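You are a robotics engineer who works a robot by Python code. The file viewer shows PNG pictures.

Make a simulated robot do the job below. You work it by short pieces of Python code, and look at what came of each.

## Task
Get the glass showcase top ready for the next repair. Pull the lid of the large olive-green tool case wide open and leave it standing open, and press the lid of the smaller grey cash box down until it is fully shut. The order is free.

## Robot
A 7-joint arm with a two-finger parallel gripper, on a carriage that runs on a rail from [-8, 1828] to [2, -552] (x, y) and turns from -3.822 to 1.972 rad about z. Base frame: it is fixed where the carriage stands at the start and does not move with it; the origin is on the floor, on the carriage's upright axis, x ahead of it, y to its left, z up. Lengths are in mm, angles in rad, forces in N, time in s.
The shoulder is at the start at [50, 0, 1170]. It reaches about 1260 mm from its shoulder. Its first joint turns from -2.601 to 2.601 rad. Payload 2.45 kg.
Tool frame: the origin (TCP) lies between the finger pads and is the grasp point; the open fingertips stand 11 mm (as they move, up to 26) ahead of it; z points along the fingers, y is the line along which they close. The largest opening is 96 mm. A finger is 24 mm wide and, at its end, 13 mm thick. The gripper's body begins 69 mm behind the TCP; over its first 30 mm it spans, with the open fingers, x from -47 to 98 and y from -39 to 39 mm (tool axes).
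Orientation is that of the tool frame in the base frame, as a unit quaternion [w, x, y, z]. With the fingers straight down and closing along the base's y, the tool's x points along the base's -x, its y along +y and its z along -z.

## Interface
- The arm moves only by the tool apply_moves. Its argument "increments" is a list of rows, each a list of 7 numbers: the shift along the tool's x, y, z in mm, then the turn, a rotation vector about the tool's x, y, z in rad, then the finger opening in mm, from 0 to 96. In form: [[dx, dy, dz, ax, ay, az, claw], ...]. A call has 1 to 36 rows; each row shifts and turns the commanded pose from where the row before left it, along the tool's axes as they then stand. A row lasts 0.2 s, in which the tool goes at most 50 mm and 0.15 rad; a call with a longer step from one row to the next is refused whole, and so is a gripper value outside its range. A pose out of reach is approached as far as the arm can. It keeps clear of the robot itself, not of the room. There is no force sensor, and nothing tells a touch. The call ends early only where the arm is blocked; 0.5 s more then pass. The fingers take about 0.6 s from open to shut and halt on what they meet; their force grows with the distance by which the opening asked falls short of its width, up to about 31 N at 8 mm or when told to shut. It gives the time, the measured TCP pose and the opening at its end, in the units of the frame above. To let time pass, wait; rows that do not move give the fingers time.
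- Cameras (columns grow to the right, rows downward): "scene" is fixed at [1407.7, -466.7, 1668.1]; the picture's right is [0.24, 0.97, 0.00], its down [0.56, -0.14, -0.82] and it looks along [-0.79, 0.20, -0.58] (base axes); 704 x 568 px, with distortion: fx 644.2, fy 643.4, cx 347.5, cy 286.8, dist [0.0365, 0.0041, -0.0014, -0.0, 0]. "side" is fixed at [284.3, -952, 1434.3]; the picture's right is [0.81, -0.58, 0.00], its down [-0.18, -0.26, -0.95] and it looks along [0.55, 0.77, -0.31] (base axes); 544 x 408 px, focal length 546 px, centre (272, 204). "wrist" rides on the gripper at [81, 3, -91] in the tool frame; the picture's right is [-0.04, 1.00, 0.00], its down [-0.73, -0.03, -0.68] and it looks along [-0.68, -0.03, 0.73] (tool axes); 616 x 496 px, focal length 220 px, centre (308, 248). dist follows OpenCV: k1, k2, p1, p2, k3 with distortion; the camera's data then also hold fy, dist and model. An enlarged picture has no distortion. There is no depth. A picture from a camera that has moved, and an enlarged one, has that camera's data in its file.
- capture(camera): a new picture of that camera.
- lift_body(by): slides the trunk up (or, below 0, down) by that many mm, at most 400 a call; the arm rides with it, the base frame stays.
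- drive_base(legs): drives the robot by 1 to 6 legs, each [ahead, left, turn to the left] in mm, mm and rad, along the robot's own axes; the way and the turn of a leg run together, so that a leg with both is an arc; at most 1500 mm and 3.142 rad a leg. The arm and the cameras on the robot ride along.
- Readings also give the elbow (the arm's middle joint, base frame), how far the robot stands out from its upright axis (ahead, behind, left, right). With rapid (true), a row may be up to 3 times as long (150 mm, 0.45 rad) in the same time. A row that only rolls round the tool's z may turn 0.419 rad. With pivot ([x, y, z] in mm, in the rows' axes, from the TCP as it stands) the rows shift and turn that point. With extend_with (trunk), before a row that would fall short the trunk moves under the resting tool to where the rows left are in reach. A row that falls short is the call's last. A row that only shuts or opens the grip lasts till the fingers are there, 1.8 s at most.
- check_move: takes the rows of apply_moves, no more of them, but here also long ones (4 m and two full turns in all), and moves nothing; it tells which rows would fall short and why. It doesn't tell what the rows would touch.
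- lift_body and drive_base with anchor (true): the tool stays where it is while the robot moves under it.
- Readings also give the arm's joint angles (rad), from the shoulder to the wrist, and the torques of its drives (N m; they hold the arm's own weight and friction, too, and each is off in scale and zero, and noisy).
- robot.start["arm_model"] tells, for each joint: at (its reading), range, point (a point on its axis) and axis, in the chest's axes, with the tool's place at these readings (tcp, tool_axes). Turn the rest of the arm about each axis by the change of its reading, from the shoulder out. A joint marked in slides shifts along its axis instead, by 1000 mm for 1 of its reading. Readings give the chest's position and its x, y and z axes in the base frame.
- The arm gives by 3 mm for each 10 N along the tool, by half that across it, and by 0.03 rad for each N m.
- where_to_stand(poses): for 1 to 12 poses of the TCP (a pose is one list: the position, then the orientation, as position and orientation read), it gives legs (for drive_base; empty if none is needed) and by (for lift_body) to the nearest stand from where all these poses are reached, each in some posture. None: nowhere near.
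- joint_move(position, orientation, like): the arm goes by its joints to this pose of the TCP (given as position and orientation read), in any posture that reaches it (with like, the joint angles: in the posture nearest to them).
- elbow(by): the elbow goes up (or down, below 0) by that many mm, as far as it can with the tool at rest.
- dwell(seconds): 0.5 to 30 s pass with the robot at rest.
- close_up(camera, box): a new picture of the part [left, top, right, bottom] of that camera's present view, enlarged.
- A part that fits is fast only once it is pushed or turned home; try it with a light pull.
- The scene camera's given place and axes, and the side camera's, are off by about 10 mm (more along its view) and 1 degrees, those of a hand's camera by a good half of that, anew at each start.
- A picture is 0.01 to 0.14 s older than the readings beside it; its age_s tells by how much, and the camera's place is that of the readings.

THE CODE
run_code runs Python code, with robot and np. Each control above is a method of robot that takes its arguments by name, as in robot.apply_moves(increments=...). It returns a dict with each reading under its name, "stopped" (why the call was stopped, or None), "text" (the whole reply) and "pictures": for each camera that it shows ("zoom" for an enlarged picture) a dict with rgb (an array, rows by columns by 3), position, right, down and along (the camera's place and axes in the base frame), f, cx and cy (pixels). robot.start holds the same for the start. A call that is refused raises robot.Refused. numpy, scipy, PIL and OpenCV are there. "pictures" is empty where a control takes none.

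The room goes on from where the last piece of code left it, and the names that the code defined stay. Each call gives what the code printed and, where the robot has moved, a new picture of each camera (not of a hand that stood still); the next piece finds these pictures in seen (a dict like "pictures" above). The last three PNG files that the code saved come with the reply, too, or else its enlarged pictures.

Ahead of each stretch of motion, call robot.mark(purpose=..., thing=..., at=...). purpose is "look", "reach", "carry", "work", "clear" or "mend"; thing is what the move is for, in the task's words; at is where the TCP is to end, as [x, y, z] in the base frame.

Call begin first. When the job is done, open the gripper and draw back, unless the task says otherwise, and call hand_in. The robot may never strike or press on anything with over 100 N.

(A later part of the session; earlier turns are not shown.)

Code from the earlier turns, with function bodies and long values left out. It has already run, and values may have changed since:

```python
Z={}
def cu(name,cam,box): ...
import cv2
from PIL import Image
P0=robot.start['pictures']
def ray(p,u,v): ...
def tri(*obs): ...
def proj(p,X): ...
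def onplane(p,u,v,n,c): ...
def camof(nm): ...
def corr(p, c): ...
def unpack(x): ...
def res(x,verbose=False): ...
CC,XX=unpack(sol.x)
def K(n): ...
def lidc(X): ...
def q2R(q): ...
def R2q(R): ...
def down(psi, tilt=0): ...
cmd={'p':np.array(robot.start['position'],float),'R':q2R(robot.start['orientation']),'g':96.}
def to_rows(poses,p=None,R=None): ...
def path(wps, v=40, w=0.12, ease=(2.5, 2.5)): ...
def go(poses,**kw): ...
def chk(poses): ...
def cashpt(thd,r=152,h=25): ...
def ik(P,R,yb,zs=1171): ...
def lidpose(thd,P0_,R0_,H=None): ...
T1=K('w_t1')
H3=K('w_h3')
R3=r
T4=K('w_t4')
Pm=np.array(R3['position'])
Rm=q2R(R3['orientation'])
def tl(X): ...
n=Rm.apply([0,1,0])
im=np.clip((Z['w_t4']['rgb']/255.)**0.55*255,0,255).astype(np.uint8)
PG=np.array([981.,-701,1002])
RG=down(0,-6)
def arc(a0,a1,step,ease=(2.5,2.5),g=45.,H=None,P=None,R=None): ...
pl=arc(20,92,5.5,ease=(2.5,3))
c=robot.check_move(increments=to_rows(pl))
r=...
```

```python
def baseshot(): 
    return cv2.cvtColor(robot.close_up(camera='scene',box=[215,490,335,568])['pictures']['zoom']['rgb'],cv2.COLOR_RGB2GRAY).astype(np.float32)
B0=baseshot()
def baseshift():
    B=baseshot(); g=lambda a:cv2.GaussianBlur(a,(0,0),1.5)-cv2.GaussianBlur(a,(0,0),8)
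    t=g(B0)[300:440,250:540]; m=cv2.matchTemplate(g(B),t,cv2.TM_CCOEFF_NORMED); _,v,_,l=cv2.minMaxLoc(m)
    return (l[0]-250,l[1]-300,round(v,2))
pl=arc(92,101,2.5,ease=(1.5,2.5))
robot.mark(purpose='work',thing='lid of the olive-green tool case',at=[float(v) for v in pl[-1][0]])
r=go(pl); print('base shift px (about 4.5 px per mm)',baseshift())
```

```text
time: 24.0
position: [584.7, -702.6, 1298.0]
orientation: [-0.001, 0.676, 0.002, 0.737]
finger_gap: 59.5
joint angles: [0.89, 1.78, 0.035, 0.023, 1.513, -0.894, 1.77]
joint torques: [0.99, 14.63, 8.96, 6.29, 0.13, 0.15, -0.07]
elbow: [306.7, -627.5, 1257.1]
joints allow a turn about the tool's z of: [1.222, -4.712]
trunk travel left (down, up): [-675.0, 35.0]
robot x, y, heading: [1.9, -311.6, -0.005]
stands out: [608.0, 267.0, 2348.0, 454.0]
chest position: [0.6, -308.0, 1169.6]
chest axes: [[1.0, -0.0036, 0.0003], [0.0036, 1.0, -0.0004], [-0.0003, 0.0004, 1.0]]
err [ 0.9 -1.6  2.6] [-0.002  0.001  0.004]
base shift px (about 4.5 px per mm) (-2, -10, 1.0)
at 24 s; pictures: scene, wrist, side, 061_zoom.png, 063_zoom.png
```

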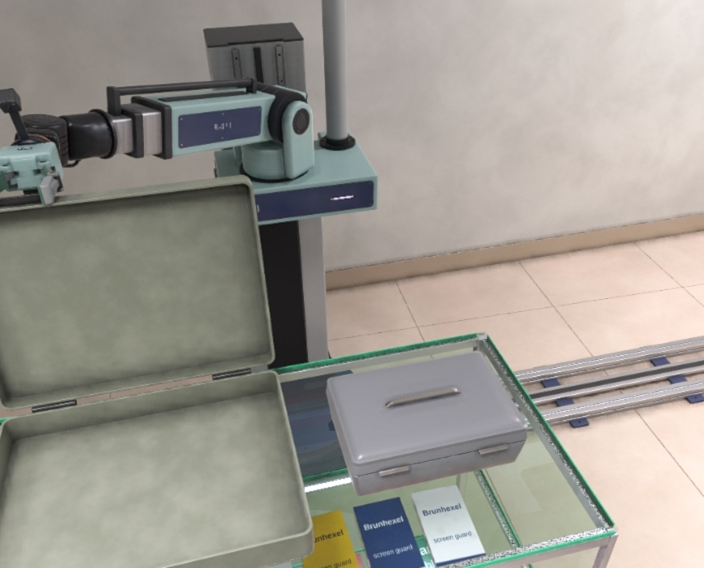

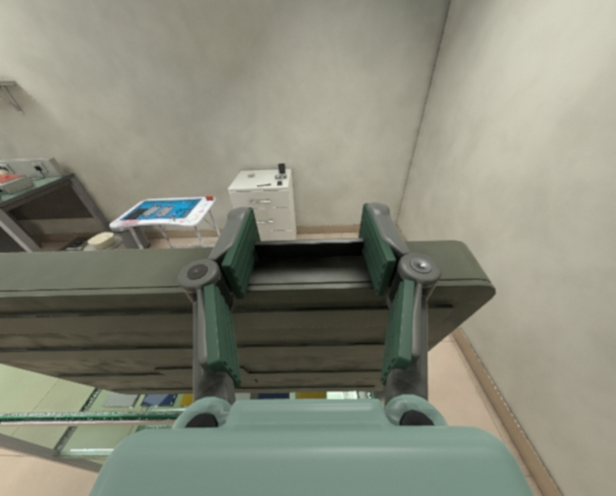

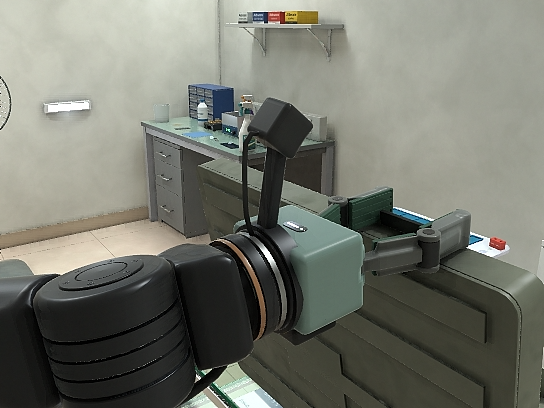

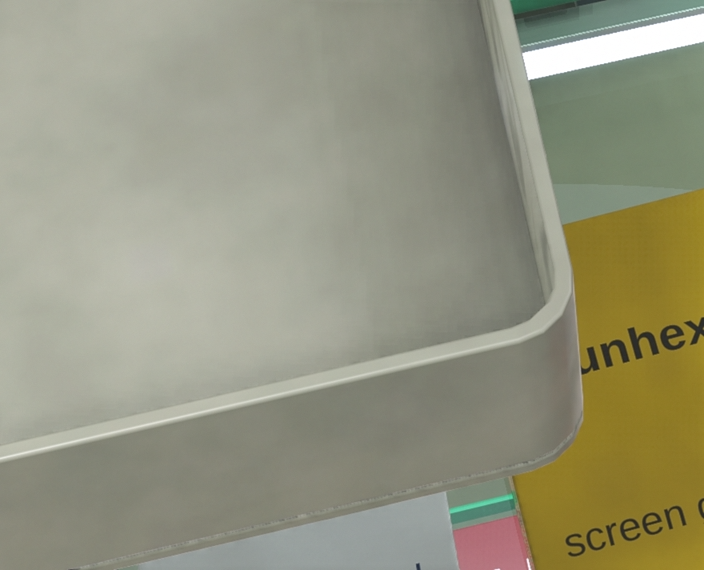

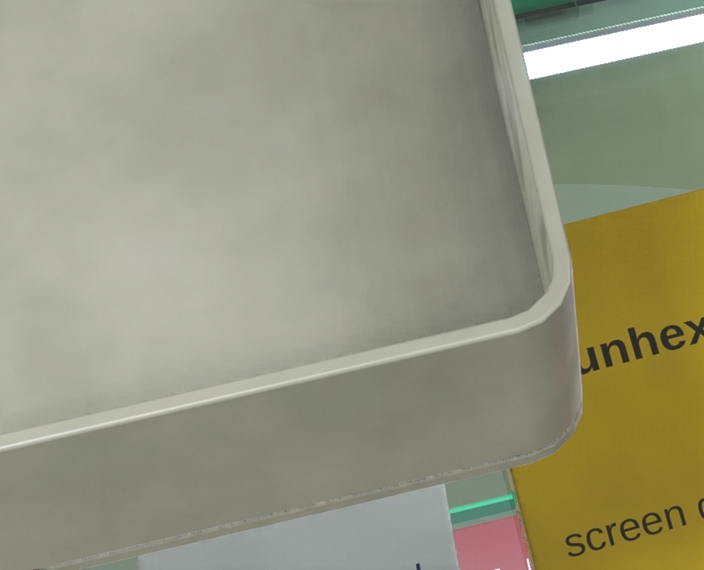

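```python
P1,R1=lidpose(100.1,PG,RG)
Pend=P1+np.array([-55,0,115.])
robot.mark(purpose='clear',thing='lid of the olive-green tool case',at=[float(v) for v in Pend])
pre=[(*lidpose(100.5,PG,RG),45.),(P1,R1,45.),(P1,R1,45.),(P1,R1,84.)]
sv=dict(cmd); cmd.update(p=P1,R=R1,g=84.)
post=path([(P1+R1.apply([35,0,-2]),R1,90),(Pend,R1,96)],v=35,ease=(3,2.5))
cmd.update(sv)
pl=pre+post
for P,Q,g in pl: print(P.round(1),round(g))
c=robot.check_move(increments=to_rows(pl)); print(c['text'])
if 'every row is in reach' in c['text']:
    r=go(pl); print('base shift',baseshift())
```

```text
[ 586.6 -701.  1296.1] 45
[ 588.7 -701.  1296.6] 45
[ 588.7 -701.  1296.6] 45
[ 588.7 -701.  1296.6] 84
[ 588.5 -701.  1301.7] 85
[ 586.9 -701.  1316.9] 87
[ 581.6 -701.  1341.8] 91
[ 569.  -701.  1369.6] 93
[ 551.  -701.  1394.2] 95
[ 538.2 -701.  1407.4] 96
[ 533.7 -701.  1411.6] 96
every row is in reach
time: 26.8
position: [534.2, -704.2, 1411.8]
orientation: [-0.001, 0.683, 0.001, 0.73]
finger_gap: 93.7
joint angles: [0.972, 2.018, 0.04, 0.028, 1.354, -1.009, 2.059]
joint torques: [-1.18, 17.5, 17.97, 12.63, 1.13, 0.53, -0.02]
elbow: [269.1, -631.1, 1355.2]
joints allow a turn about the tool's z of: [0.873, -5.061]
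trunk travel left (down, up): [-675.0, 35.0]
robot x, y, heading: [1.9, -311.6, -0.005]
stands out: [547.0, 267.0, 2348.0, 462.0]
chest position: [0.9, -308.5, 1169.5]
chest axes: [[1.0, -0.0036, 0.0], [0.0036, 1.0, 0.0], [0.0, 0.0, 1.0]]
err [ 0.5 -3.2  0.2] [-0.     0.005  0.003]
base shift (-1, 0, 1.0)
at 27 s; pictures: scene, wrist, side, 067_zoom.png
```

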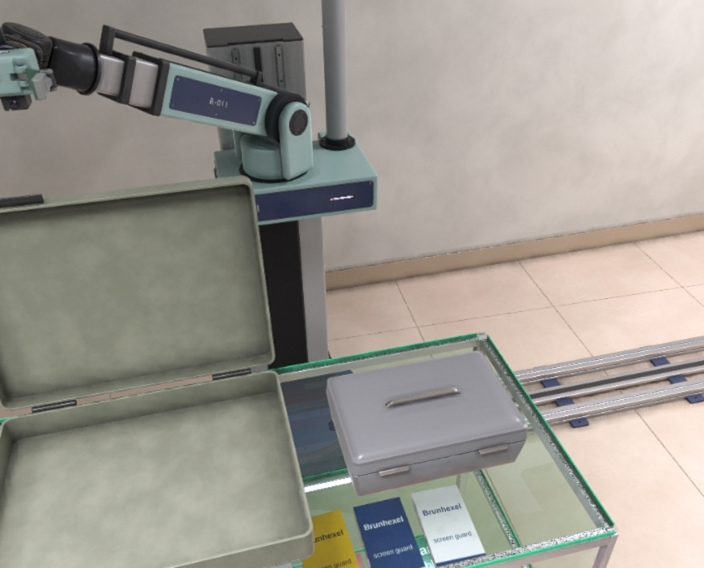

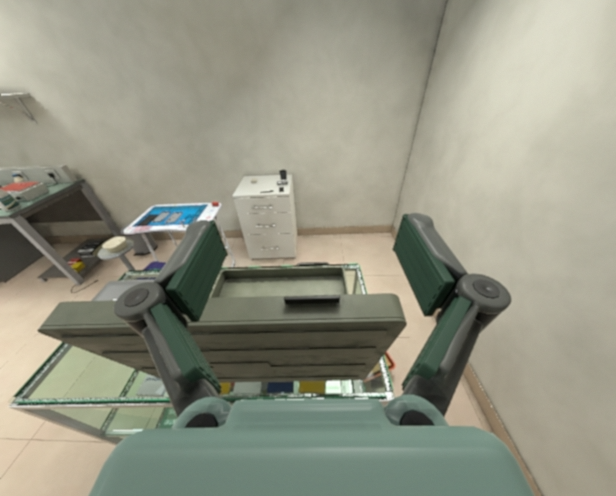

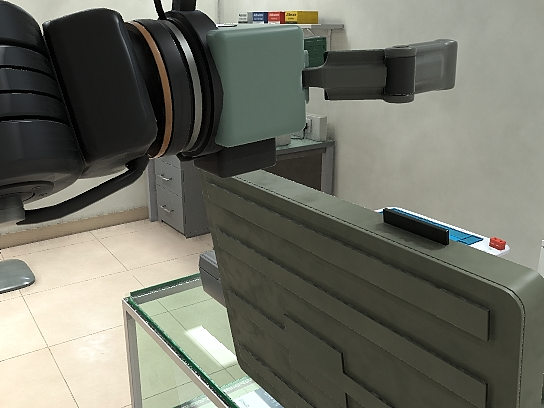

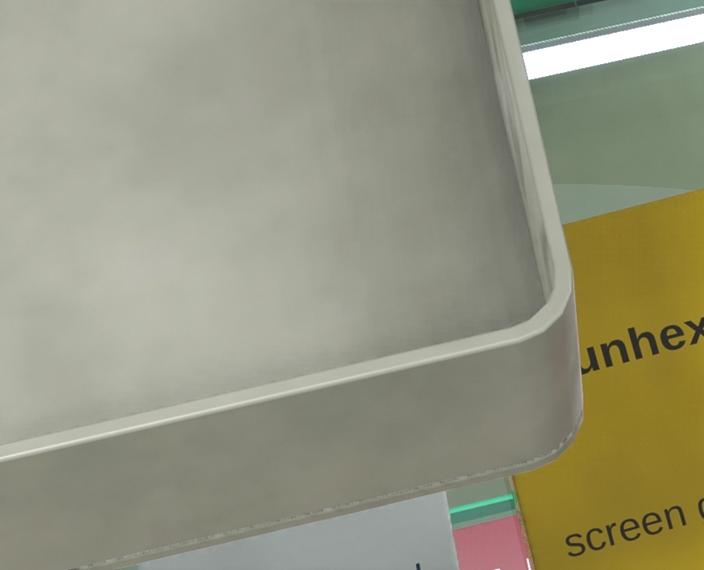

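```python
a=cu('c_l1','scene',[150,160,290,390])
r=robot.dwell(seconds=2)
b=cu('c_l2','scene',[150,160,290,390])
g=lambda z:cv2.cvtColor(z['rgb'],cv2.COLOR_RGB2GRAY).astype(np.float32)
print('lid drift px',cv2.phaseCorrelate(g(a)[20:160,50:450],g(b)[20:160,50:450]))
print('tab',tri((corr(P0['scene'],CC['scene']),42,197),(corr(P0['side'],CC['side']),388,210)))
X=tri((corr(P0['scene'],CC['scene']),42,197),(corr(P0['side'],CC['side']),388,210))[0]
print('angle',np.degrees(np.arctan2(X[2]-985,X[0]-661.5))-1.2)
c=cu('c_seam2','scene',[315,370,435,500]); print('cash box drift px',cv2.phaseCorrelate(g(Z['c_seam'])[150:],g(c)[150:]))
cu('s_seam3','side',[185,235,255,320])
```

```text
lid drift px ((-0.010403569746671337, 0.011491473311920686), 0.9821273831526438)
tab (array([ 603.4, -664.7, 1288. ]), [0.1, 0.1])
angle 99.65466442315048
cash box drift px ((0.00054749938135501, -0.046630990546560724), 0.6877738416930775)
at 29 s; pictures: scene, wrist, side, 071_zoom.png, 072_zoom.png, 073_zoom.png
```

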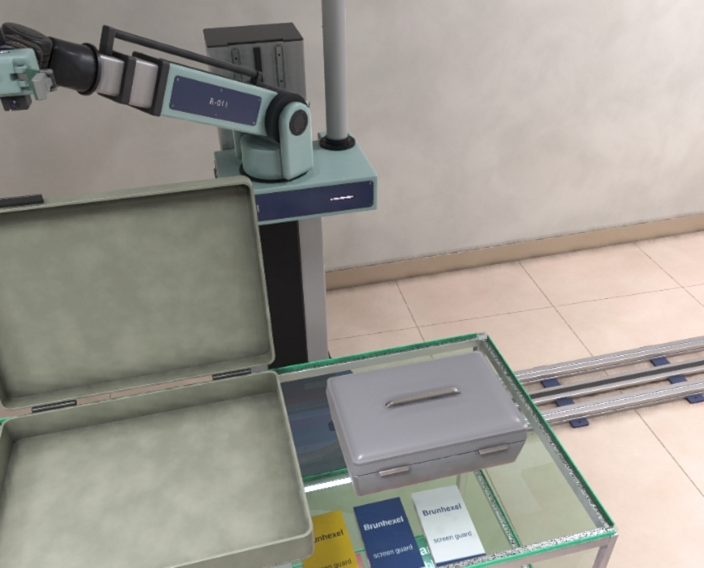

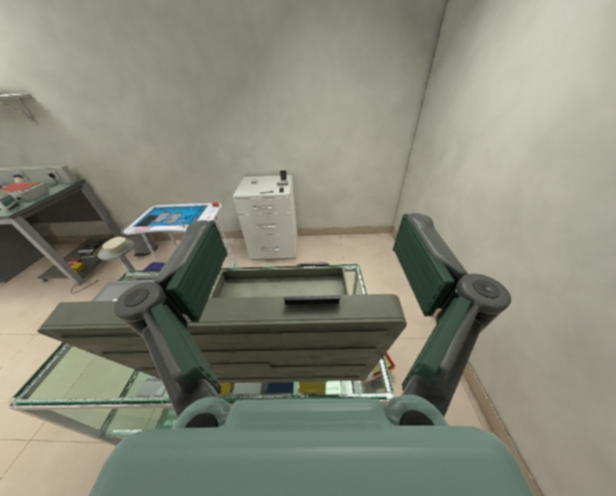

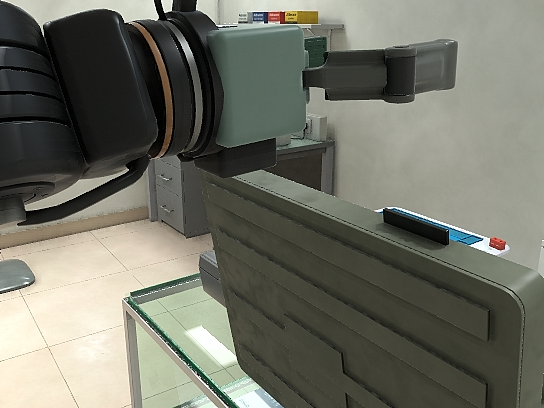

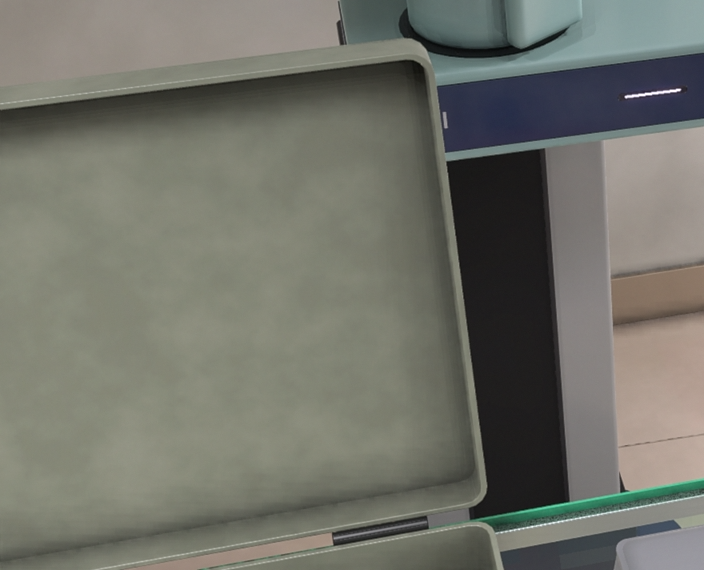

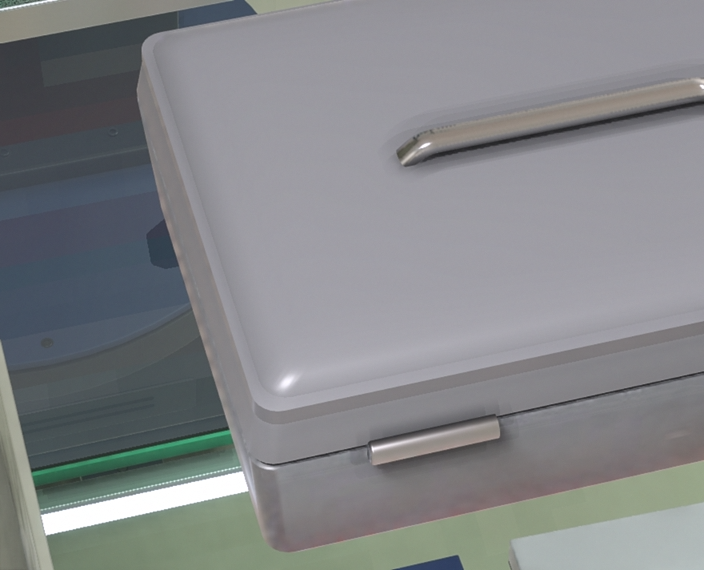

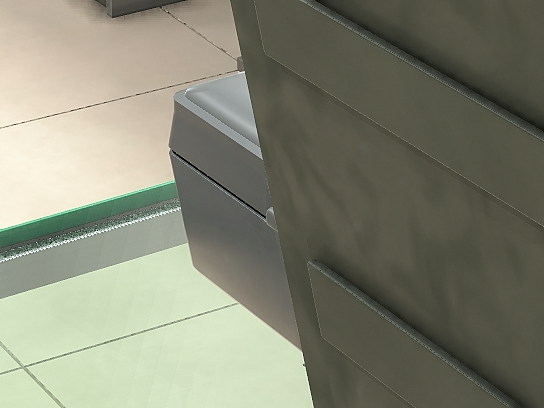

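Request:
hand_in()

```text
Handed in.
```

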